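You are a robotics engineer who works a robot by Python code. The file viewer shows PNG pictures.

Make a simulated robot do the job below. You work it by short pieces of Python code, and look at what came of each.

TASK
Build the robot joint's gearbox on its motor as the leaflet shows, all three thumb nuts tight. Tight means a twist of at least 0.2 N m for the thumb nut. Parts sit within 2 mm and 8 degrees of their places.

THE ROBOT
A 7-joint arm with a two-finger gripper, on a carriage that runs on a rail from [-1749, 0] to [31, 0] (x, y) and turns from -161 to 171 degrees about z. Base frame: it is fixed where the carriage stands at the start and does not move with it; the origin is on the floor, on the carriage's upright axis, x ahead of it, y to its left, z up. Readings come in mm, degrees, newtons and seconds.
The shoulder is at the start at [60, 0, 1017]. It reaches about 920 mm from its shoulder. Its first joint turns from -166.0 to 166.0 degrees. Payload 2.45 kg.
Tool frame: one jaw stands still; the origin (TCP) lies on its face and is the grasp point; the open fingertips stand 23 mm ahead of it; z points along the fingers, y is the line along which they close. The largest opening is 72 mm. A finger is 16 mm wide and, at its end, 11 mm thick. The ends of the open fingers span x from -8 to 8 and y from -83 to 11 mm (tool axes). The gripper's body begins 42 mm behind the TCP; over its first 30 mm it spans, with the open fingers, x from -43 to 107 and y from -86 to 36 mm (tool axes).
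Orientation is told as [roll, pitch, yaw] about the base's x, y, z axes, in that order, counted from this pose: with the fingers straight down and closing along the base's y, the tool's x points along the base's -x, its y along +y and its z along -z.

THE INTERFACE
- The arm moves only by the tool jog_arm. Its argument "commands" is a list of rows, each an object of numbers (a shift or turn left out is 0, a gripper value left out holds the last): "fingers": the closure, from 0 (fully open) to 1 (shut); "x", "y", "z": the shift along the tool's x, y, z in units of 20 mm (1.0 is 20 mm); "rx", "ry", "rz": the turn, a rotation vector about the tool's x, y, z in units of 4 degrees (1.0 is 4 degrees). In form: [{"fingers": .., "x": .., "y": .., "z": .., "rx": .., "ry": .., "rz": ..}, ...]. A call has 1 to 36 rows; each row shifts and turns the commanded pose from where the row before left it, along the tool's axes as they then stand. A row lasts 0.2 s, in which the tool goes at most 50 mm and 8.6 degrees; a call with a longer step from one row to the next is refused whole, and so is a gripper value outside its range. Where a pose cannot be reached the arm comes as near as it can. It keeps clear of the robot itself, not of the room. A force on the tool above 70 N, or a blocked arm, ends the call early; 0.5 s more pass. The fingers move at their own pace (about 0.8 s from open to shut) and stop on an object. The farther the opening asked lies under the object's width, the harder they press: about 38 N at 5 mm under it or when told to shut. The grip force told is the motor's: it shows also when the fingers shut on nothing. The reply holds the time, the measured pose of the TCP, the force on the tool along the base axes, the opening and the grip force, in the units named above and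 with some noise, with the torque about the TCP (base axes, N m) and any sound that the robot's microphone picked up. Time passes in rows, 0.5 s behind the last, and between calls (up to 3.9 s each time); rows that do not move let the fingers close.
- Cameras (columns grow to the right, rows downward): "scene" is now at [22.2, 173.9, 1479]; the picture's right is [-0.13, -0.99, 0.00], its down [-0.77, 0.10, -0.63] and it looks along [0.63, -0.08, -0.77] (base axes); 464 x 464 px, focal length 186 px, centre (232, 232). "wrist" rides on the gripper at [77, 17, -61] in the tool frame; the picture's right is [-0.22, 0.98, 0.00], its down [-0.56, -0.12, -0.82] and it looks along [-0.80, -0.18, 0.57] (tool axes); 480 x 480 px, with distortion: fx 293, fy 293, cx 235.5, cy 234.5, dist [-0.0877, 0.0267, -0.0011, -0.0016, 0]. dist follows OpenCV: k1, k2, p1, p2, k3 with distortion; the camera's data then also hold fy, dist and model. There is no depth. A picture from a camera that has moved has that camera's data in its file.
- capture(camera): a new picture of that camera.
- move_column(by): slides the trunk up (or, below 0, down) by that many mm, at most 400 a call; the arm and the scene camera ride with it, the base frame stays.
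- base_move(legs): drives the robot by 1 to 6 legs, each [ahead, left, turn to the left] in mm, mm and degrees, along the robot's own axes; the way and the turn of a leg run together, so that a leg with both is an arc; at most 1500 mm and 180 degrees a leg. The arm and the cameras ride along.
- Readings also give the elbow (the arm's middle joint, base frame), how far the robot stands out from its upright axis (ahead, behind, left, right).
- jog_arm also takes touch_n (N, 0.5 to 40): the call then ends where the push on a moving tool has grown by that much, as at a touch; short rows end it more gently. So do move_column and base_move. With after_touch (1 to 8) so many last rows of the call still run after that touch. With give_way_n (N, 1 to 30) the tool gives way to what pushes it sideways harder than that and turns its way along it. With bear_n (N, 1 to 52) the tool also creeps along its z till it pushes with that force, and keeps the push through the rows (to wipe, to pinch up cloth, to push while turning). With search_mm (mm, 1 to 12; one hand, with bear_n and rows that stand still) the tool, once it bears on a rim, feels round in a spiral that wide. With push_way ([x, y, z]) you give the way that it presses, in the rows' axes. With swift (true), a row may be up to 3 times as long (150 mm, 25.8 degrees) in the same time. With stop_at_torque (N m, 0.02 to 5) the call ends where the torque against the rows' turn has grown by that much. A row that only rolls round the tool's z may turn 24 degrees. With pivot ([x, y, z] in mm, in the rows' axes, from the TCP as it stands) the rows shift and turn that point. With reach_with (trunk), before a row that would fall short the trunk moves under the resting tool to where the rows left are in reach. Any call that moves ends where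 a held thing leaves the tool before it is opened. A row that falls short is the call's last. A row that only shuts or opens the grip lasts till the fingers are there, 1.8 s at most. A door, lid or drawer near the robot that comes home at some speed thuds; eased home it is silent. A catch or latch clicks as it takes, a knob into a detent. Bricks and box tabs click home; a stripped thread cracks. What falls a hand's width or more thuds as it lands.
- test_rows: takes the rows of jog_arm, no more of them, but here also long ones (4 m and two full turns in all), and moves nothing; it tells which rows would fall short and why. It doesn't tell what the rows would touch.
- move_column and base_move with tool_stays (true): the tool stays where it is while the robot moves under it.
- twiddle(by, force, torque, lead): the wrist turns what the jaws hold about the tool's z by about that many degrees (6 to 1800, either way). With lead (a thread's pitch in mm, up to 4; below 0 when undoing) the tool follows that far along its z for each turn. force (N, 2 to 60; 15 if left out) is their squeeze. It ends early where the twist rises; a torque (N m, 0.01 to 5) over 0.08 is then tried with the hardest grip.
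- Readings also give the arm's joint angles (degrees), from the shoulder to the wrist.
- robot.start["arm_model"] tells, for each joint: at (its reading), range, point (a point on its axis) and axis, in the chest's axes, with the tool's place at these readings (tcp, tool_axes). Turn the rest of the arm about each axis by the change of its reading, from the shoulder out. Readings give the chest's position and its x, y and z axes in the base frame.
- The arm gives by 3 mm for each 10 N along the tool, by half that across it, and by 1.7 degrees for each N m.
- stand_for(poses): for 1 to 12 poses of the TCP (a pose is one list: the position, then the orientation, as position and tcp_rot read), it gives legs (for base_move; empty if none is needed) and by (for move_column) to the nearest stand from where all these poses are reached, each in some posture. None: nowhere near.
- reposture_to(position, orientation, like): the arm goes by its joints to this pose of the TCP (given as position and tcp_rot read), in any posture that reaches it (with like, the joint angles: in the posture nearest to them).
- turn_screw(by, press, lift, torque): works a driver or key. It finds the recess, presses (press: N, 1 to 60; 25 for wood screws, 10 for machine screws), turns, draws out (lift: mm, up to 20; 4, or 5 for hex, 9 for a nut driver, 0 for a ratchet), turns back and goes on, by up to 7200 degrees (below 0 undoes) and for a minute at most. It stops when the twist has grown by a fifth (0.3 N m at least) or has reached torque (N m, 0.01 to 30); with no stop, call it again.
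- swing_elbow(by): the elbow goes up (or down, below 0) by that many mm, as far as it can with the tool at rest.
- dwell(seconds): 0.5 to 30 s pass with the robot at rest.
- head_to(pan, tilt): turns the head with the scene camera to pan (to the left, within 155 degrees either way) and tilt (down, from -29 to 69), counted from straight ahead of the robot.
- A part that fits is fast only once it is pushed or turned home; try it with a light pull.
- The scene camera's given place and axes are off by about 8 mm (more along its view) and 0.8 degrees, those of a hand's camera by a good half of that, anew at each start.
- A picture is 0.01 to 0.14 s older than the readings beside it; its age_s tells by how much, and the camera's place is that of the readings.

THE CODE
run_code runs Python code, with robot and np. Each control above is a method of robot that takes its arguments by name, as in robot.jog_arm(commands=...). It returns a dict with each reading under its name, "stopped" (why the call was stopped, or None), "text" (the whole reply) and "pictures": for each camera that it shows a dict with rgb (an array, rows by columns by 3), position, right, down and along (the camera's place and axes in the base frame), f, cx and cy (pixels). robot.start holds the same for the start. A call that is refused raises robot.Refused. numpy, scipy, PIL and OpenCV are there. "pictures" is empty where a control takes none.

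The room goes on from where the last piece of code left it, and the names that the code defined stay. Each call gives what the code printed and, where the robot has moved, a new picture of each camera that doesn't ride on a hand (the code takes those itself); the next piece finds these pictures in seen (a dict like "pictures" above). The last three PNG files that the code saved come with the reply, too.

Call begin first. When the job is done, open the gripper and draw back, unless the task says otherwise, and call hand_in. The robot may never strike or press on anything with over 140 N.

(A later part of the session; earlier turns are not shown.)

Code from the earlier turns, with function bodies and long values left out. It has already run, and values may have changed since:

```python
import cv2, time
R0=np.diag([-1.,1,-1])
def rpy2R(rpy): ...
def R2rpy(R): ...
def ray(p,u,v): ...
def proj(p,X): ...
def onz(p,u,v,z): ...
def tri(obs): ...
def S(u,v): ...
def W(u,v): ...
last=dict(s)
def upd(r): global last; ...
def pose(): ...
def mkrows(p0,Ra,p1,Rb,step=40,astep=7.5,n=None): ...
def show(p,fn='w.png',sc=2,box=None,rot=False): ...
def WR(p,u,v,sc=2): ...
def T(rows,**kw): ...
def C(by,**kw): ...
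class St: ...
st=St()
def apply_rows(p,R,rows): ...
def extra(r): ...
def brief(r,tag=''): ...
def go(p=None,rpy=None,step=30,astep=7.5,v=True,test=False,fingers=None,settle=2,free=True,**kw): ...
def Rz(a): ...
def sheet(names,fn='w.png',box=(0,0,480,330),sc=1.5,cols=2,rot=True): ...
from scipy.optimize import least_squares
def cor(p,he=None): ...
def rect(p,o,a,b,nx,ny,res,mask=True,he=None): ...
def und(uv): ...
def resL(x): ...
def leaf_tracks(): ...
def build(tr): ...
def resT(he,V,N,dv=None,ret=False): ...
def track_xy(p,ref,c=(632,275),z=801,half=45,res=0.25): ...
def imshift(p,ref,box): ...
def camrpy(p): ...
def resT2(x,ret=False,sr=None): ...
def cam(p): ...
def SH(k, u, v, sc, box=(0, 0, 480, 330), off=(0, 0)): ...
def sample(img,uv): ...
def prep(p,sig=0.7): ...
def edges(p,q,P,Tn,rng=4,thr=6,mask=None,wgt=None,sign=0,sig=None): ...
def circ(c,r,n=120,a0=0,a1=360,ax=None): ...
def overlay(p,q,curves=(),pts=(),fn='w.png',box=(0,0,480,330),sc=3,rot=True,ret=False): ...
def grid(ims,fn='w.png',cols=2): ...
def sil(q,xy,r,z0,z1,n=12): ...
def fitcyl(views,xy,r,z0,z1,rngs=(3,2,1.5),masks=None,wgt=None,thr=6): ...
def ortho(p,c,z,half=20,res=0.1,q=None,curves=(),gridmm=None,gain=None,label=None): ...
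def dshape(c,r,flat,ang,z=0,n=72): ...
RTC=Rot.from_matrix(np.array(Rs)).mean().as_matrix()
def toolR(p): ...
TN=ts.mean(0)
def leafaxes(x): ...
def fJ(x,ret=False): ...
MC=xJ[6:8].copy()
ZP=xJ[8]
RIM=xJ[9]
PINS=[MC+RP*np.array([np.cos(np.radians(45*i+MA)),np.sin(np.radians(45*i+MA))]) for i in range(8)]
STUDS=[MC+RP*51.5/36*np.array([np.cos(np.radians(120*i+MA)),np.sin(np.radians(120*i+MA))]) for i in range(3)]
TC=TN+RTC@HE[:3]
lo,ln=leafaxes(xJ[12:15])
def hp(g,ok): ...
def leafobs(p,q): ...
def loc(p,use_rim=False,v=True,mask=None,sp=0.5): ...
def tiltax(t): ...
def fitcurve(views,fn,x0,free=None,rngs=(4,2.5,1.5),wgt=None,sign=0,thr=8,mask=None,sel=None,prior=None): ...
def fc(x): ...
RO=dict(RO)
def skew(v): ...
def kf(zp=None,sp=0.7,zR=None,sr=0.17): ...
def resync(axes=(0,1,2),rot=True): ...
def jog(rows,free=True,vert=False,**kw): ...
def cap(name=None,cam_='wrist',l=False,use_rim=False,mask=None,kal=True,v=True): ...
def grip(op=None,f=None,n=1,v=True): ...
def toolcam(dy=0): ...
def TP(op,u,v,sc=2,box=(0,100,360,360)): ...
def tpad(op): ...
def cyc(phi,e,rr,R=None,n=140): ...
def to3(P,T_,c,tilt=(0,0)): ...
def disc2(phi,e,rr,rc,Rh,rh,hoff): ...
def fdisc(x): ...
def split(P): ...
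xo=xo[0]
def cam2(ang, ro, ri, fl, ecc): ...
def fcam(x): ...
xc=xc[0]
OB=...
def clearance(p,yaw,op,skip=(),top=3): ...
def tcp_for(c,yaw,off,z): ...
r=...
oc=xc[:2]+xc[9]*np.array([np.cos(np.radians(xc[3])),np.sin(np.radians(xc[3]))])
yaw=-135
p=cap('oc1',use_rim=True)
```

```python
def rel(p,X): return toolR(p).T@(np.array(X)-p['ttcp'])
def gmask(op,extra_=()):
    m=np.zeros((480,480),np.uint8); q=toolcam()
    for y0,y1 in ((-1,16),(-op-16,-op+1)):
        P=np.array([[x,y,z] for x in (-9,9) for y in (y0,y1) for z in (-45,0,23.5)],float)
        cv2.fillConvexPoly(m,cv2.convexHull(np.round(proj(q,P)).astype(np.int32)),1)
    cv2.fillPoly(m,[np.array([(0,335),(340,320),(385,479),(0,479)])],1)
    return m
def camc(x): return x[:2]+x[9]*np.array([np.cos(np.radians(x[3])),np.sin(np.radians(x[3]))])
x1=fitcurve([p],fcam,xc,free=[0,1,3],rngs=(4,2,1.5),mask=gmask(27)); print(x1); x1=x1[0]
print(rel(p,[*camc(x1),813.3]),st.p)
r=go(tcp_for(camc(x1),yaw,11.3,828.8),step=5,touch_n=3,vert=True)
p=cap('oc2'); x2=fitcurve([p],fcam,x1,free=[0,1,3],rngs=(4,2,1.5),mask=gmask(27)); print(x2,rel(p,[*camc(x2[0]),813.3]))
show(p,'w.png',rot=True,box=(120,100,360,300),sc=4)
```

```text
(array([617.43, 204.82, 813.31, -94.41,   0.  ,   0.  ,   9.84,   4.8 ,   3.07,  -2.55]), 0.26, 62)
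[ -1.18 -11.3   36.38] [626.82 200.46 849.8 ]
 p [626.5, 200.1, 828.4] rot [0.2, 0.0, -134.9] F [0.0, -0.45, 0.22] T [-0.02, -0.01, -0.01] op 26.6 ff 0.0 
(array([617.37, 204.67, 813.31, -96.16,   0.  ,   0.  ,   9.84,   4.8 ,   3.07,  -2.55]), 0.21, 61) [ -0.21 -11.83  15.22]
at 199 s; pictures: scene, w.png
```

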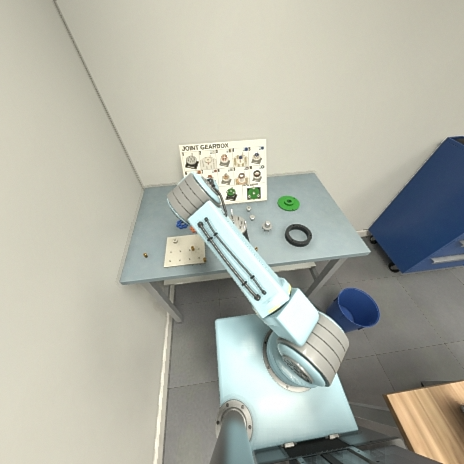

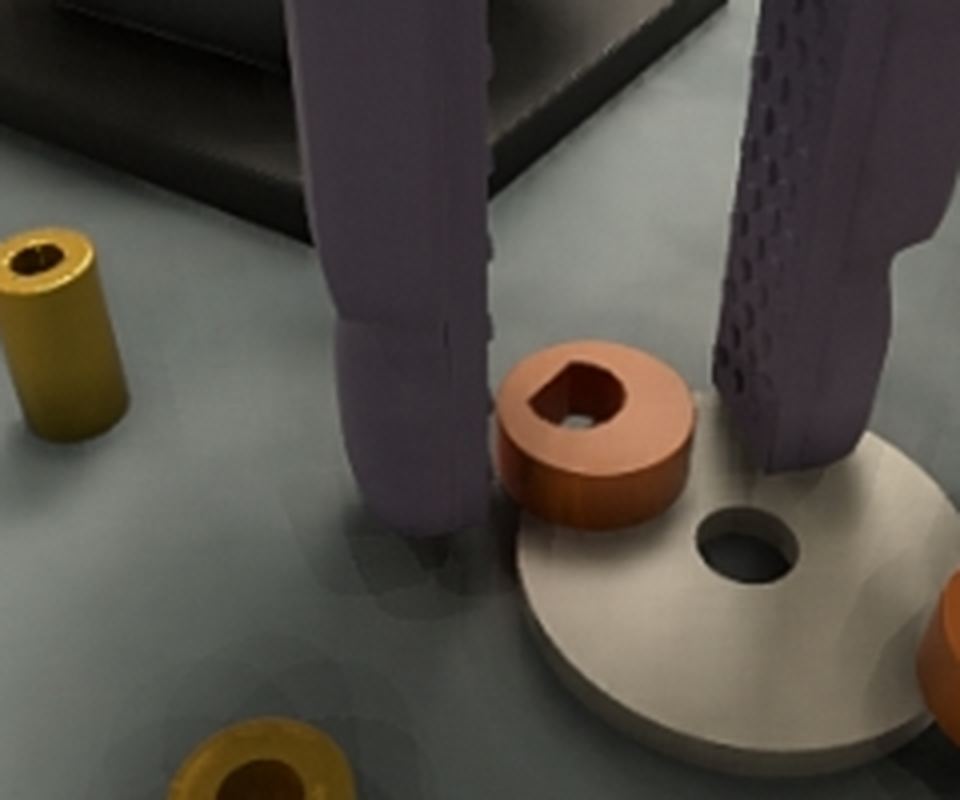

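```python
def fit_in_hand(p,fn,x0,free,op,**kw):
    "fit a model in a frame that is the tool frame turned upright: X=-x, Y=y, Z=-z"
    q=toolcam(); pp=dict(rgb=p['rgb'],f=q['f'],fy=q['fy'],cx=q['cx'],cy=q['cy'],dist=q['dist'])
    for k in ('right','down','along'): pp[k]=R0@(RTC[:,('right','down','along').index(k)])
    pp['position']=R0@TN; pp['fix']=R0@TC
    fit_in_hand.p=pp
    return fitcurve([pp],fn,x0,free=free,mask=gmask(op),**kw)
r=grip(15,n=3)
p=cap('oc3'); print(fit_in_hand(p,fcam,[0,-12,-15.3,40,0,0,*xc[6:]],[0,1,3],20))
r=go([None,None,860],step=10)
p=cap('oc4'); print(fit_in_hand(p,fcam,[0,-12,-15.3,40,0,0,*xc[6:]],[0,1,3],20))
xx=fit_in_hand(p,fcam,[0,-12,-15.3,40,0,0,*xc[6:]],[0,1,2,3],20); print(xx, camc(xx[0]))
pp=fit_in_hand.p; P=fcam(xx[0])[0]; overlay(pp,cam(pp),[P[:40],P[40:]],box=(120,100,360,300),sc=4)
```

```text
grip 0.791 p [626.5, 200.2, 828.5] rot [0.2, 0.0, -134.9] F [0.08, -0.01, -0.18] T [0.01, 0.01, 0.0] op 18.8 ff 22.5 
(array([  0.67, -12.74, -15.3 ,   8.72,   0.  ,   0.  ,   9.84,   4.8 ,   3.07,  -2.55]), 0.38, 19)
 p [627.4, 200.5, 859.4] rot [0.2, 0.0, -134.9] F [0.36, -0.16, 0.16] T [0.02, 0.01, 0.0] op 18.8 ff 23.0 
(array([  2.74, -10.86, -15.3 , -17.41,   0.  ,   0.  ,   9.84,   4.8 ,   3.07,  -2.55]), 0.25, 16)
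(array([  1.23, -10.25, -13.85, -30.01,   0.  ,   0.  ,   9.84,   4.8 ,   3.07,  -2.55]), 0.18, 22) [-0.98 -8.97]
at 201 s; pictures: scene, w.png
```

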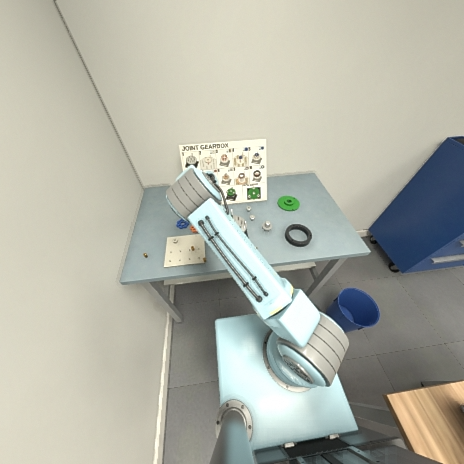

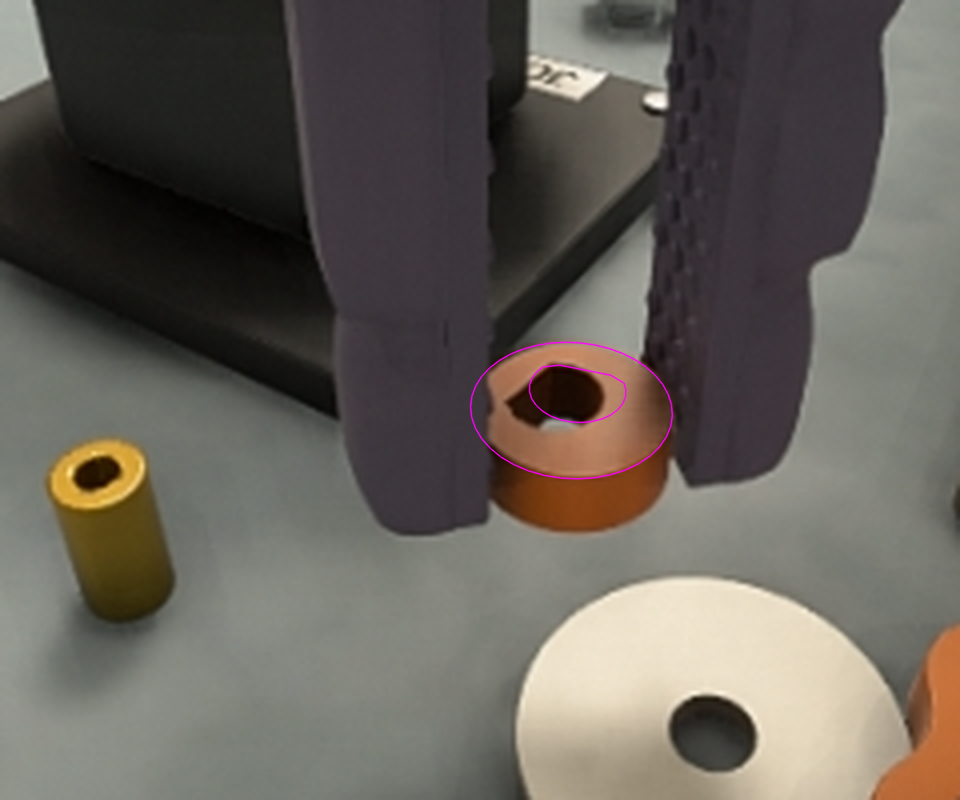

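```python
def gmask(op):
    m=np.zeros((480,480),np.uint8); q=toolcam()
    for y0,y1 in ((0.2,15),(-op-15,-op-0.6)):
        P=np.array([[x,y,z] for x in (-7.8,7.8) for y in (y0,y1) for z in (-45,0,21.8)],float)
        cv2.fillConvexPoly(m,cv2.convexHull(np.round(proj(q,P)).astype(np.int32)),1)
    cv2.fillPoly(m,[np.array([(0,335),(340,320),(385,479),(0,479)])],1)
    return cv2.dilate(m,np.ones((3,3)))
xx=fit_in_hand(p,fcam,[1.95,-8.2,-15.3,40,0,0,*xc[6:]],[0,1,3],18.8,rngs=(3,2,1.5)); print(xx, camc(xx[0]))
xx=fit_in_hand(p,fcam,xx[0],[0,1,2,3],18.8,rngs=(2,1.5)); print(xx, camc(xx[0]))
ZS=975
go([None,None,ZS]); 
tgt=tcp_for((470,-70),-130,10,ZS)
print(clearance([*tgt[:2],824],-130,30,skip=('ocam',)))
go(tgt,[0,0,-130]); print(last['joint angles'])
go([None,None,832]); 
r=go([None,None,820],step=1,touch_n=2,vert=True,settle=0)
p=cap('oc5'); show(p,'w.png',rot=True)
```

```text
(array([  2.55,  -8.23, -15.3 ,  38.15,   0.  ,   0.  ,   9.84,   4.8 ,   3.07,  -2.55]), 0.22, 50) [ 0.54 -9.81]
(array([  3.04,  -8.4 , -15.75,  36.91,   0.  ,   0.  ,   9.84,   4.8 ,   3.07,  -2.55]), 0.21, 50) [ 1.   -9.93]
 p [627.0, 199.1, 974.7] rot [0.2, 0.0, -134.9] F [-0.46, 0.19, 0.39] T [0.0, -0.02, -0.01] op 18.8 ff 22.7 
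[(19.0, 'carrier', 'cam'), (22.2, 'carrier', 'body'), (32.1, 'motor', 'cam')]
 p [477.1, -77.0, 973.5] rot [0.2, 0.2, -130.4] F [0.26, -0.4, 0.24] T [-0.04, -0.01, 0.0] op 18.8 ff 22.9 
[-23.7, 27.9, -44.0, 118.1, 14.2, 51.6, 79.3]
 p [477.2, -75.5, 832.7] rot [0.1, 0.1, -130.1] F [0.25, -0.08, -0.49] T [0.01, 0.02, -0.03] op 18.8 ff 22.9 
 p [477.9, -75.9, 823.3] rot [0.1, 0.1, -130.1] F [0.4, -0.2, 0.6] T [-0.01, -0.02, -0.03] op 18.8 ff 23.2 stopped in row 11: the force on the tool changed by as much as was asked; the commanded pose now lies on the row's line, as far along as the tool got
at 210 s; pictures: scene, w.png
```

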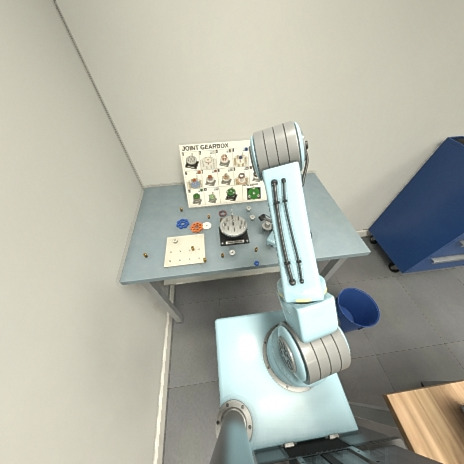

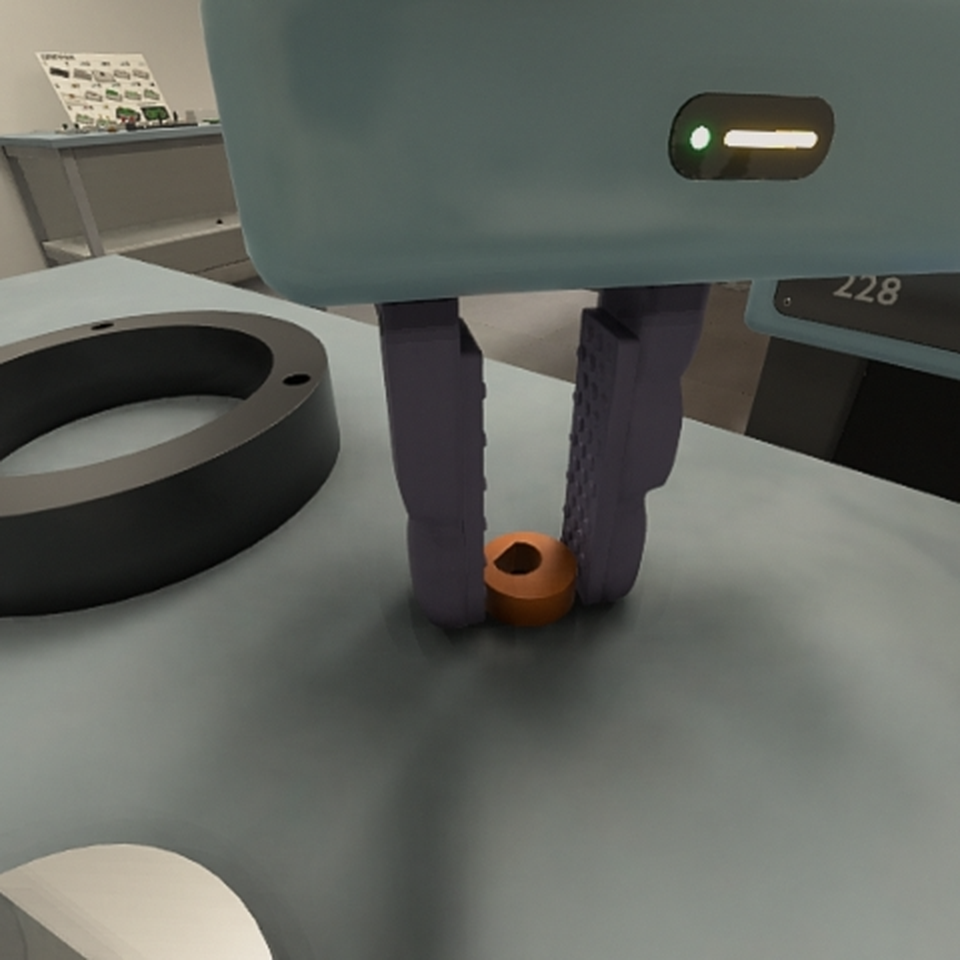

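```python
def shift(x=0,y=0,z=0,**kw):
    "shift along tool axes, mm"
    return go(st.p+st.R@np.array([x,y,z],float),**kw)
grip(26); shift(y=1.5,v=False); go([None,None,860],step=15)
p=cap('oc6'); x1=fitcurve([p],fcam,[470+0,-72.5,809.4,-92,0,0,*xc[6:]],free=[0,1,3],rngs=(5,3,1.5),mask=gmask(26)); print(x1); XOC=x1[0]
OB['ocam']=(*camc(XOC),10,809.5)
go([None,None,ZS]); yaw=-51
go(tcp_for(xo,yaw,33.3,ZS),[0,0,yaw],fingers=1-67/71.8)
print(clearance(tcp_for(xo,yaw,33.3,825.7),yaw,67,skip=('odisc',)))
go([None,None,870]); p=cap('od1',l=True)
x1=fitcurve([p],fdisc,xo,free=[0,1,3],rngs=(4,2,1.5),mask=gmask(67)); print(x1); x1=x1[0]
overlay(p,cam(p),split(fdisc(x1)[0]),sc=2,box=(0,0,480,480))
```

```text
grip 0.638 p [477.9, -75.9, 823.3] rot [0.1, 0.1, -130.1] F [-0.05, 0.43, 0.09] T [-0.02, 0.01, -0.02] op 25.9 ff 0.0 
 p [479.6, -76.5, 861.0] rot [0.1, 0.1, -130.1] F [0.28, -0.21, 0.16] T [-0.01, -0.02, -0.03] op 25.9 ff 0.1 
(array([470.29, -72.48, 809.4 , -90.46,   0.  ,   0.  ,   9.84,   4.8 ,   3.07,  -2.55]), 0.18, 68)
 p [480.7, -77.6, 975.7] rot [0.1, 0.1, -130.0] F [-0.68, -0.13, 0.82] T [0.0, 0.0, 0.02] op 25.9 ff 0.1 
 p [637.2, 295.4, 975.1] rot [-0.2, -0.3, -50.8] F [0.8, 0.17, 0.19] T [0.0, 0.02, 0.0] op 67.0 ff 0.0 
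[(3.0, 'bdisc', 'fix'), (11.2, 'bdisc', 'fix2'), (12.6, 'washer', 'mov')]
 p [638.3, 296.4, 869.1] rot [-0.1, -0.2, -50.9] F [0.34, 0.15, -0.88] T [0.0, -0.01, 0.0] op 67.0 ff 0.1 
loc n 26 0 tcp [638.52 295.75 868.95] d [ 0.13 -0.   -0.7 ] sd [0.12 0.09 0.05] res 0.26 rpy [ -0.12  -0.19 -50.84]
(array([613.64, 273.77, 811.46, -89.53,  -0.01,   0.07,   2.42,   6.71,  10.4 ,  18.48,   5.37,  25.71]), 0.1, 302)
at 219 s; pictures: scene, w.png
```

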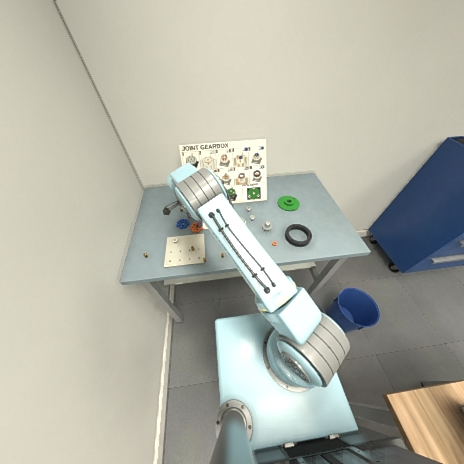

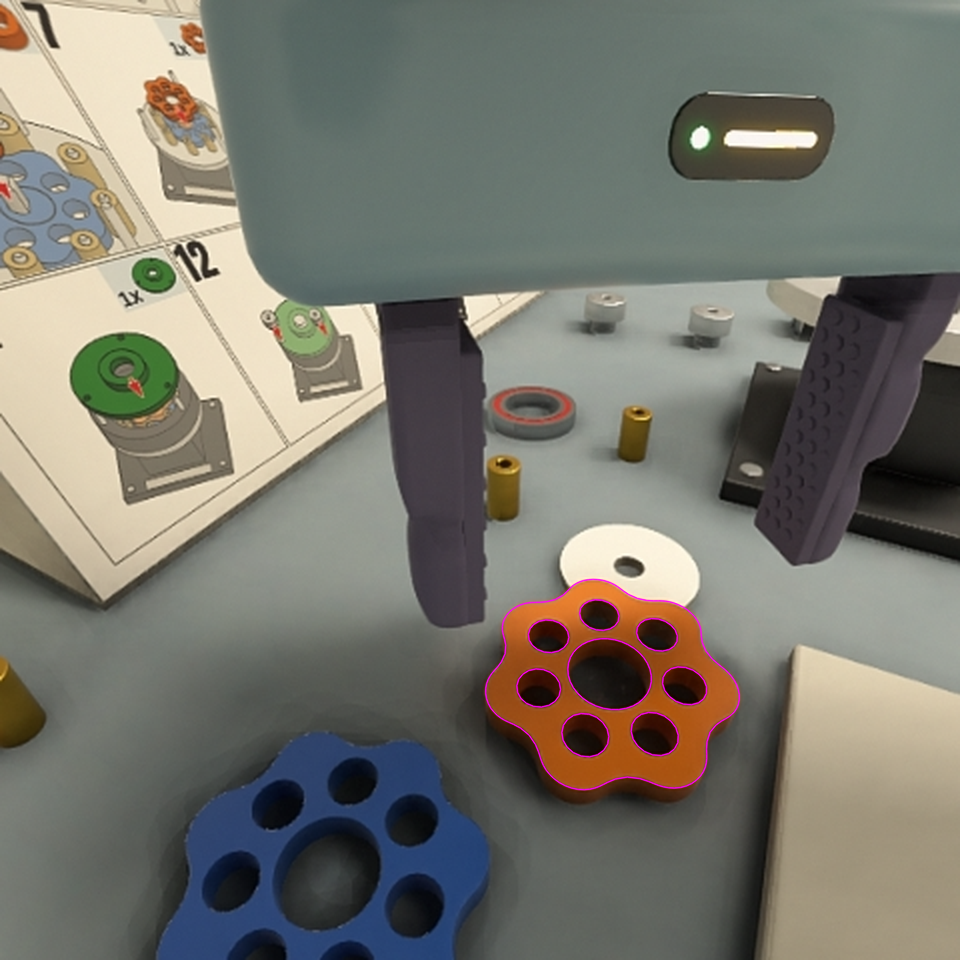

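```python
r=go(tcp_for(x1,yaw,33.0,840),step=15)
r=go([None,None,826],step=4,touch_n=3,vert=True)
if not r['stopped']:
    grip(55,n=3)
    go([None,None,860],step=8)
p=cap('od2',l=True); show(p,'w.png',rot=True)
xx=fit_in_hand(p,fdisc,[0,-31.5,-14.5,-89.5+51,0,0,*xo[6:]],[0,1,2,3,4,5],59,rngs=(5,3,2,1.5)); print(xx)
```

```text
p [640.4, 294.6, 839.1] rot [-0.1, -0.2, -50.9] F [-0.21, 0.18, -0.08] T [-0.01, -0.02, 0.0] op 67.0 ff 0.1 
 p [641.0, 295.7, 827.5] rot [-0.1, -0.1, -50.9] F [-0.13, 0.28, -0.17] T [-0.04, -0.01, -0.02] op 67.0 ff 0.1 
grip 0.234 p [641.0, 295.7, 827.6] rot [-0.1, -0.1, -50.9] F [-0.24, 0.15, -0.22] T [-0.03, -0.02, 0.02] op 59.5 ff 36.8 
 p [639.0, 295.2, 859.3] rot [-0.1, -0.1, -50.9] F [0.59, 0.17, -0.25] T [0.0, 0.0, 0.01] op 59.5 ff 36.7 
loc n 23 0 tcp [639.56 294.56 859.86] d [-0.24 -0.23 -0.32] sd [0.13 0.1  0.04] res 0.32 rpy [ -0.07  -0.12 -50.85]
(array([  0.01, -31.2 , -15.56, -38.54,  -0.06,   0.03,   2.42,   6.71,  10.4 ,  18.48,   5.37,  25.71]), 0.22, 253)
at 224 s; pictures: scene, w.png
```

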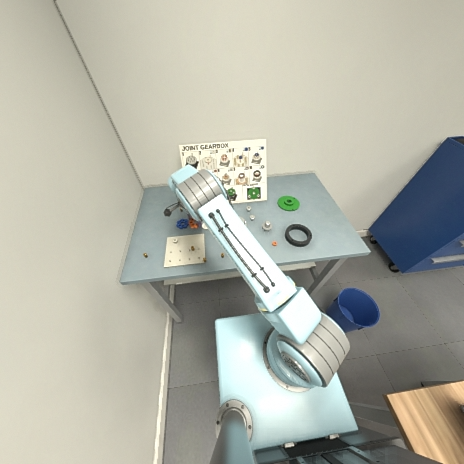

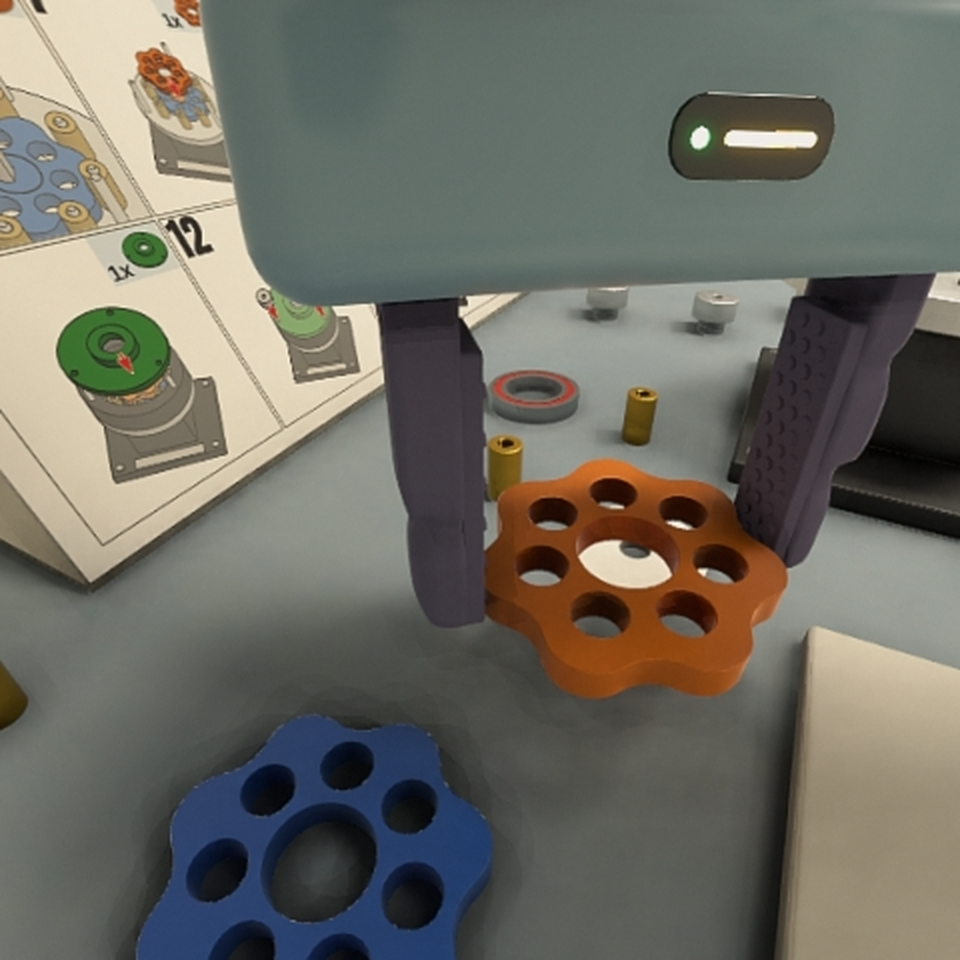

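```python
go([None,None,ZS]); yaw=10
tgt=tcp_for((645,-110),yaw,31.2,ZS); print(clearance([*tgt[:2],824],yaw,68,skip=('odisc',)))
go(tgt,[0,0,yaw]); go([None,None,870]); p=cap('od3',l=True); go([None,None,833])
r=go([None,None,821],step=1,touch_n=2,vert=True,settle=0)
grip(66); shift(y=1.5,v=False); go([None,None,870],step=15)
p=cap('od4',l=True)
x1=fitcurve([p],fdisc,[645,-110,809.1,-80,0,0,*xo[6:]],free=[0,1,2,3],rngs=(5,3,2,1.5),mask=gmask(66)); print(x1); XOD=x1[0]
OB['odisc']=(*XOD[:2],32,809.5)
overlay(p,cam(p),split(fdisc(XOD)[0]),sc=2,box=(0,0,480,480))
```

```text
p [640.1, 295.1, 975.0] rot [-0.1, -0.1, -50.9] F [-0.56, 0.25, 0.57] T [0.01, -0.01, 0.04] op 59.5 ff 37.2 
[(19.0, 'carrier', 'cam'), (21.0, 'carrier', 'body'), (23.0, 'lid', 'mov2')]
 p [639.9, -79.9, 975.7] rot [0.3, 0.2, 10.0] F [0.3, -0.76, -0.27] T [0.0, -0.02, -0.01] op 59.5 ff 36.7 
 p [639.8, -81.1, 870.0] rot [0.3, 0.2, 9.9] F [0.31, 0.18, -0.94] T [-0.01, 0.02, -0.01] op 59.5 ff 36.8 
loc n 31 0 tcp [640.24 -81.26 870.3 ] d [ 0.4  -1.54  0.34] sd [0.12 0.07 0.04] res 0.29 rpy [ 0.24  0.05 10.03]
 p [639.9, -79.1, 834.6] rot [0.3, 0.2, 9.9] F [0.61, 0.04, -0.78] T [0.02, 0.0, 0.02] op 59.5 ff 36.4 
 p [639.0, -79.1, 826.8] rot [0.3, 0.2, 9.9] F [-0.5, 0.2, -0.4] T [-0.01, 0.0, 0.05] op 59.5 ff 36.7 stopped in row 11: the force on the tool changed by as much as was asked; the commanded pose now lies on the row's line, as far along as the tool got
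grip 0.081 p [639.0, -79.1, 826.8] rot [0.3, 0.2, 9.9] F [0.07, 0.06, -0.11] T [-0.01, -0.05, 0.0] op 65.6 ff 0.0 
 p [637.5, -76.7, 869.3] rot [0.2, 0.2, 9.9] F [-0.31, -0.06, -0.14] T [-0.01, -0.01, -0.02] op 65.6 ff 0.1 
loc n 31 0 tcp [639.42 -78.35 869.52] d [ 0.25 -0.16  0.09] sd [0.12 0.07 0.04] res 0.23 rpy [0.19 0.12 9.95]
(array([ 645.25, -111.27,  809.2 ,  -79.99,    0.  ,    0.  ,    2.42,    6.71,   10.4 ,   18.48,    5.37,   25.71]), 0.05, 302)
at 236 s; pictures: scene, w.png
```

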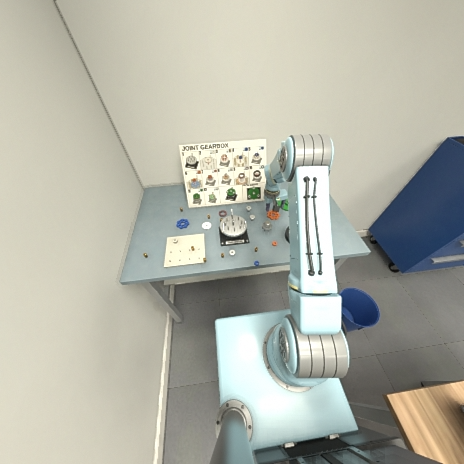

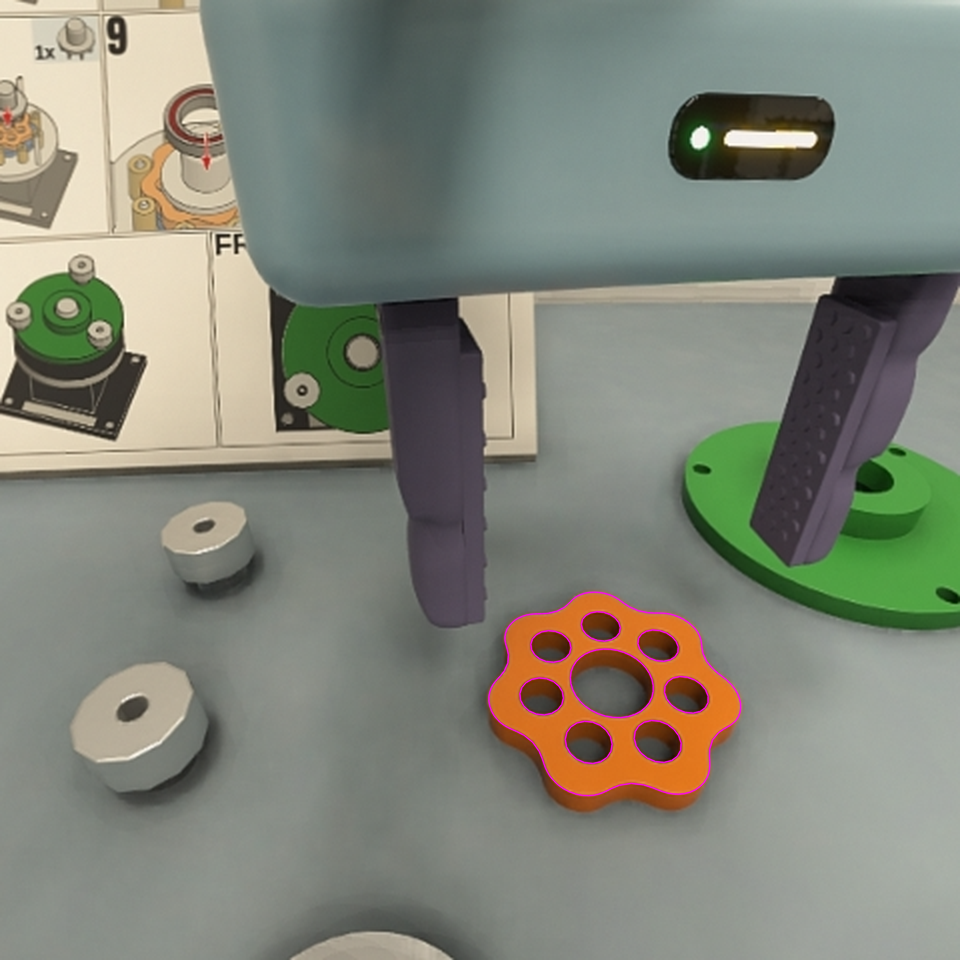

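```python
W0=(620.8,226.4)
for yaw in [-30,-45,-60,-75,-90,-110,-130]:
    print(yaw,clearance(tcp_for(W0,yaw,23.5,824),yaw,51,skip=('washer',)))
go([None,None,ZS]); yaw=-70
go(tcp_for(W0,yaw,23.5,ZS),[0,0,yaw],fingers=1-51/71.8)
go([None,None,870]); p=cap('w1',l=True)
def fwash(x):
    a=np.exp(1j*np.linspace(0,2*np.pi,60,endpoint=False)); b=a[::3]
    return to3(np.r_[21.97*a,4.8*b],np.r_[1j*a,-1j*b],x[:3],x[3:5])
x1=fitcurve([p],fwash,[*W0,805.5,0,0],free=[0,1],rngs=(4,2,1.5),mask=gmask(51)); print(x1); x1=x1[0]
P=fwash(x1)[0]; overlay(p,cam(p),[P[:60],P[60:]],sc=2,box=(0,0,480,480))
```

```text
-30 [(16.8, 'mbase1', 'mov2'), (18.8, 'mbase1', 'mov'), (22.5, 'motor', 'body')]
-45 [(16.2, 'mbase1', 'mov2'), (18.2, 'mbase1', 'mov'), (18.6, 'motor', 'body')]
-60 [(10.1, 'motor', 'body'), (19.9, 'mbase1', 'mov2'), (21.8, 'mbase1', 'mov')]
-75 [(11.1, 'motor', 'body'), (12.8, 'rB', 'fix2'), (15.6, 'rB', 'fix')]
-90 [(7.6, 'rB', 'fix2'), (11.7, 'rB', 'fix'), (21.8, 'motor', 'body')]
-110 [(8.4, 'rB', 'fix2'), (12.4, 'rB', 'fix'), (39.1, 'motor', 'body')]
-130 [(10.7, 'rB', 'fix2'), (14.0, 'rB', 'fix'), (36.6, 'rC', 'fix2')]
 p [639.7, -78.1, 975.1] rot [0.2, 0.2, 9.9] F [-0.05, -0.2, 0.81] T [-0.01, 0.02, 0.04] op 65.6 ff 0.0 
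 p [641.4, 234.9, 976.7] rot [0.0, 0.2, -70.1] F [-0.16, 0.43, 0.22] T [-0.01, -0.04, 0.0] op 50.9 ff 0.0 
 p [642.9, 234.3, 870.2] rot [0.1, 0.2, -70.1] F [0.0, 0.0, -0.67] T [0.02, -0.02, -0.06] op 50.9 ff 0.1 
loc n 43 0 tcp [642.55 234.2  869.18] d [-0.1  -0.07 -0.84] sd [0.08 0.1  0.04] res 0.23 rpy [  0.19   0.12 -69.96]
(array([621.09, 226.38, 805.5 ,   0.  ,   0.  ]), 0.1, 80)
at 242 s; pictures: scene, w.png
```

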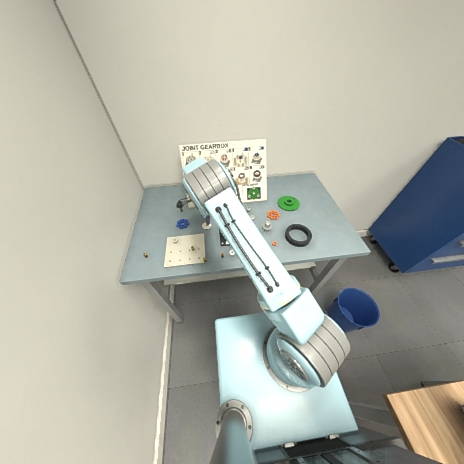

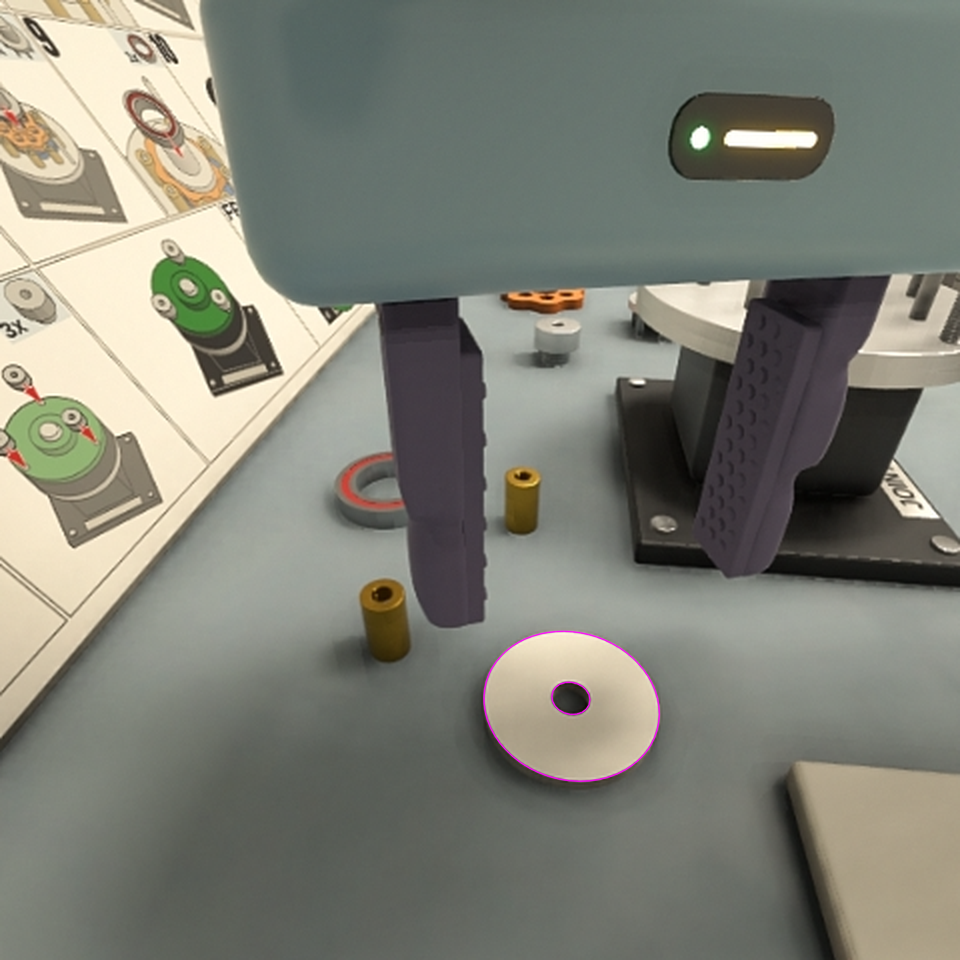

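```python
go(tcp_for(x1,yaw,23.2,845),step=15); go([None,None,830],step=5,touch_n=3,vert=True)
r=go([None,None,821.5],step=1,touch_n=2,vert=True,settle=0)
p=cap('w2',l=True); x2=fitcurve([p],fwash,x1,free=[0,1],rngs=(4,2,1.5),mask=gmask(51)); print(x2,rel(p,x2[0][:3]))
grip(39,n=3)
go([None,None,850],step=6)
p=cap('w3',l=True)
xx=fit_in_hand(p,fwash,[0,-22,-18.3,0,0],[0,1,2,3,4],43,rngs=(4,2,1.5)); print(xx)
xx=fit_in_hand(p,fwash,[0,-22,-18.3,0,0],[0,1,2],43,rngs=(4,2,1.5)); print(xx); HW=xx[0]
pp=fit_in_hand.p; P=fwash(xx[0])[0]; overlay(pp,cam(pp),[P[:60],P[60:]],box=(60,100,300,300),sc=4)
```

```text
p [642.8, 236.2, 846.2] rot [0.1, 0.2, -70.0] F [-0.05, 0.55, -0.36] T [-0.01, -0.01, 0.01] op 50.9 ff 0.1 
 p [642.5, 235.1, 830.0] rot [0.1, 0.2, -70.1] F [-0.11, 0.39, 0.15] T [-0.01, -0.02, -0.01] op 50.9 ff 0.1 
 p [643.7, 234.5, 823.9] rot [0.0, 0.2, -70.0] F [-0.9, -0.6, 0.3] T [0.0, 0.03, -0.01] op 50.9 ff 0.0 stopped in row 9: the force on the tool changed by as much as was asked; the commanded pose now lies on the row's line, as far along as the tool got
loc n 19 0 tcp [644.26 235.08 823.2 ] d [ 1.01  0.39 -0.71] sd [0.14 0.19 0.04] res 0.29 rpy [  0.11   0.08 -70.  ]
(array([621.35, 226.64, 805.5 ,   0.  ,   0.  ]), 0.15, 75) [ -0.12 -24.45  17.65]
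grip 0.457 p [643.7, 234.5, 823.9] rot [0.0, 0.2, -70.0] F [0.0, 0.14, 0.04] T [-0.02, -0.01, 0.03] op 42.6 ff 23.1 
 p [642.9, 235.3, 849.7] rot [0.0, 0.2, -70.1] F [0.09, -0.17, 0.18] T [0.02, 0.0, 0.0] op 42.6 ff 23.3 
loc n 32 0 tcp [643.11 234.48 849.92] d [-0.06 -0.48 -0.24] sd [0.1  0.13 0.04] res 0.2 rpy [  0.1    0.08 -69.96]
(array([  0.37, -21.44, -17.9 ,   0.  ,   0.01]), 0.09, 41)
(array([  0.25, -21.41, -17.81,   0.  ,   0.  ]), 0.14, 41)
at 249 s; pictures: scene, w.png
```

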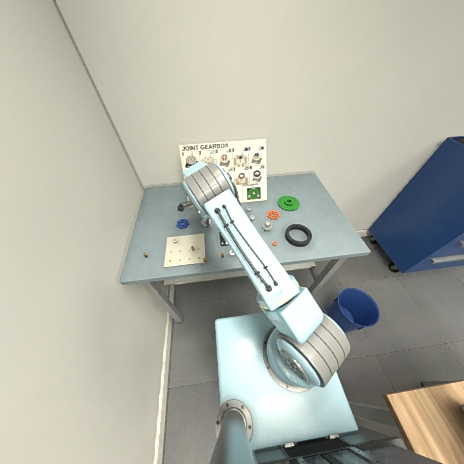

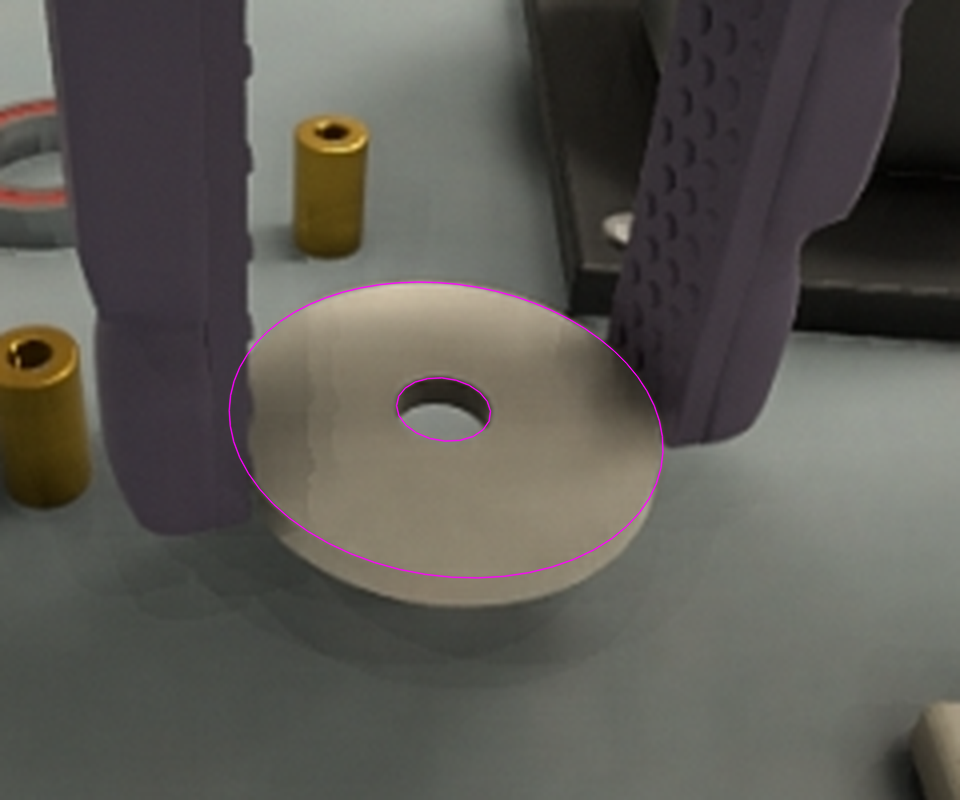

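```python
def hmask(op,c=None,r=None,z0=None,z1=None):
    "gripper mask plus a held cylinder (upright tool frame)"
    m=gmask(op)
    if c is not None:
        P=np.vstack([circ([c[0],c[1],z],r+1,24)[0] for z in (z0,z1)])@R0
        cv2.fillConvexPoly(m,cv2.convexHull(np.round(proj(toolcam(),P)).astype(np.int32)),1)
    return m
CYL=[(PINS[i],2.45,ZP+3,896) for i in range(8)]
def loc2(p,mask,cyl=None,leaf=True,userim=True,v=True,sp=0.7,rims=None):
    cyl=CYL if cyl is None else cyl
    q=cor(p); prior=p['prior']; q['position']=prior.copy(); x=prior.copy()
    if 'lo' not in p: p['lo']=leafobs(p,q)
    Xs,U=p['lo'] if leaf else (np.zeros((0,3)),np.zeros((0,2)))
    rims=[circ([*MC,ZP],RIM,180)] if rims is None else rims
    for rng in [4,2.5,1.5]:
        q['position']=x; E=[]
        if userim:
            for P,Tn in rims:
                j,e,n,m=edges(p,q,P,Tn,rng,mask=mask,thr=10); E.append((P[j],e,n))
        for c,r_,z0,z1 in cyl:
            P,Tn=sil(q,c,r_,z0,z1,8); j,e,n,m=edges(p,q,P,Tn,min(rng,3),mask=mask,thr=10); E.append((P[j],e,n))
        PP=np.vstack([a[0] for a in E]+[np.zeros((0,3))]);ee=np.vstack([a[1] for a in E]+[np.zeros((0,2))]);nn=np.vstack([a[2] for a in E]+[np.zeros((0,2))])
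        def f(x):
            qq=dict(q);qq['position']=x; o=[(x-prior)/sp]
            if len(Xs): o.append((proj(qq,Xs)-U).ravel()/0.25)
            if len(PP): o.append(((proj(qq,PP)-ee)*nn).sum(1)/0.45)
            return np.concatenate(o)
        so=least_squares(f,x,loss='cauchy',f_scale=1.5); x=so.x
    sd=np.sqrt(np.diag(np.linalg.inv(so.jac.T@so.jac+1e-6*np.eye(3))))
    p['fix']=x; p['sd']=sd; p['ttcp']=x-toolR(p)@TC; p['edges']=ee
    if v: print('loc2 leaf',len(Xs),'edges',len(PP),'tcp',p['ttcp'],'sd',sd,'res',np.median(abs(so.fun[3:])).round(2) if len(so.fun)>3 else None,'rpy',R2rpy(toolR(p)))
    return p['ttcp']
def held_world(p,h): return p['ttcp']+toolR(p)@(R0@np.array(h[:3],float))
def tcp_place(target,h,yaw): return np.array(target,float)-Rz(yaw)@np.array(h[:3],float)
go([None,None,ZS]); yaw=-22.5
hb=HW[:3]-[0,0,3.9]
go(tcp_place([*MC,ZS-22],hb,yaw),[0,0,yaw])
go(tcp_place([*MC,909],hb,yaw),step=15)
p=cap('w4'); mk=hmask(42.6,HW,22,-17,-23)
for a in [(False,True),(True,False),(True,True)]:
    loc2(p,mk,leaf=a[0],userim=a[1],cyl=None if a[1] else []); print('   err',held_world(p,hb)-[*MC,0])
print(fit_in_hand(p,fwash,HW,[0,1,2],43,rngs=(2,1.5)))
overlay(p,cam(p),[circ([*MC,ZP],RIM)[0]],p['edges'],sc=2,box=(0,0,480,480))
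```

```text
p [644.1, 235.6, 975.4] rot [0.3, 0.1, -69.9] F [-0.31, 0.09, 0.39] T [-0.02, -0.03, -0.01] op 42.6 ff 23.4 
 p [554.4, 124.6, 974.7] rot [0.0, -0.2, -22.6] F [-0.23, -0.11, 0.34] T [0.02, 0.01, -0.02] op 42.5 ff 21.6 
 p [553.0, 124.8, 931.2] rot [0.1, -0.2, -22.7] F [0.06, 0.28, -0.01] T [-0.02, 0.02, 0.0] op 42.5 ff 22.0 
loc2 leaf 0 edges 156 tcp [553.68 124.74 930.32] sd [0.02 0.04 0.08] res 0.47 rpy [ -0.02  -0.25 -22.6 ]
   err [ -0.11   0.23 908.62]
loc2 leaf 66 edges 0 tcp [553.99 124.89 929.79] sd [0.12 0.04 0.05] res 0.38 rpy [ -0.02  -0.25 -22.6 ]
   err [  0.21   0.39 908.09]
loc2 leaf 66 edges 156 tcp [553.71 124.78 929.94] sd [0.02 0.03 0.04] res 0.57 rpy [ -0.02  -0.25 -22.6 ]
   err [ -0.07   0.27 908.24]
(array([  0.79, -21.35, -18.54,   0.  ,   0.  ]), 0.11, 56)
at 254 s; pictures: scene, w.png
```

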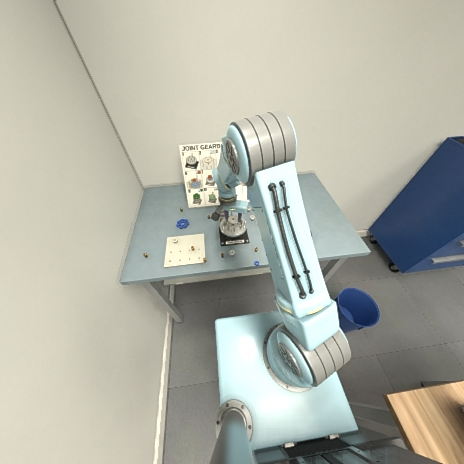

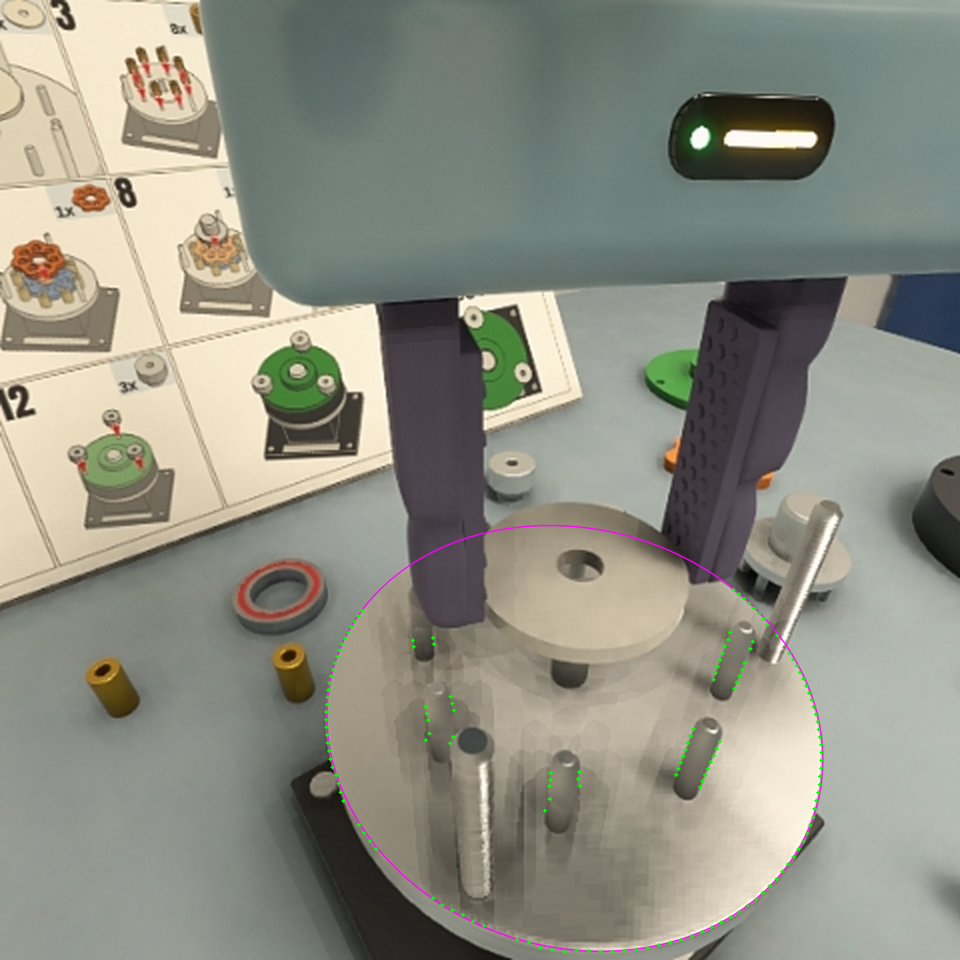

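```python
kf(zp=p['ttcp'],sp=0.25)
go(tcp_place([*MC,905.5],hb,yaw),step=3)
p=cap('w5'); loc2(p,mk); print('   err',held_world(p,hb)-[*MC,0]); kf(zp=p['ttcp'],sp=0.25)
r=go([None,None,918],step=1,touch_n=3,vert=True,settle=1)
p=cap('w6'); loc2(p,mk); print('   err',held_world(p,hb)-[*MC,0])
show(p,'w.png',rot=True,box=(40,0,360,300),sc=3)
```

```text
p [554.2, 123.8, 927.0] rot [0.0, -0.2, -22.7] F [0.19, -0.38, -0.25] T [0.01, 0.0, -0.04] op 42.5 ff 21.9 
loc2 leaf 62 edges 148 tcp [553.66 123.79 927.26] sd [0.02 0.03 0.03] res 0.4 rpy [ -0.05  -0.14 -22.6 ]
   err [ -0.17  -0.71 905.57]
 p [553.9, 124.3, 919.1] rot [0.0, -0.2, -22.7] F [0.1, 0.6, -0.7] T [-0.03, -0.01, -0.01] op 42.5 ff 21.4 
loc2 leaf 58 edges 154 tcp [553.5  123.83 917.92] sd [0.02 0.03 0.05] res 0.89 rpy [ -0.03  -0.31 -22.65]
   err [ -0.28  -0.68 896.22]
at 257 s; pictures: scene, w.png
```

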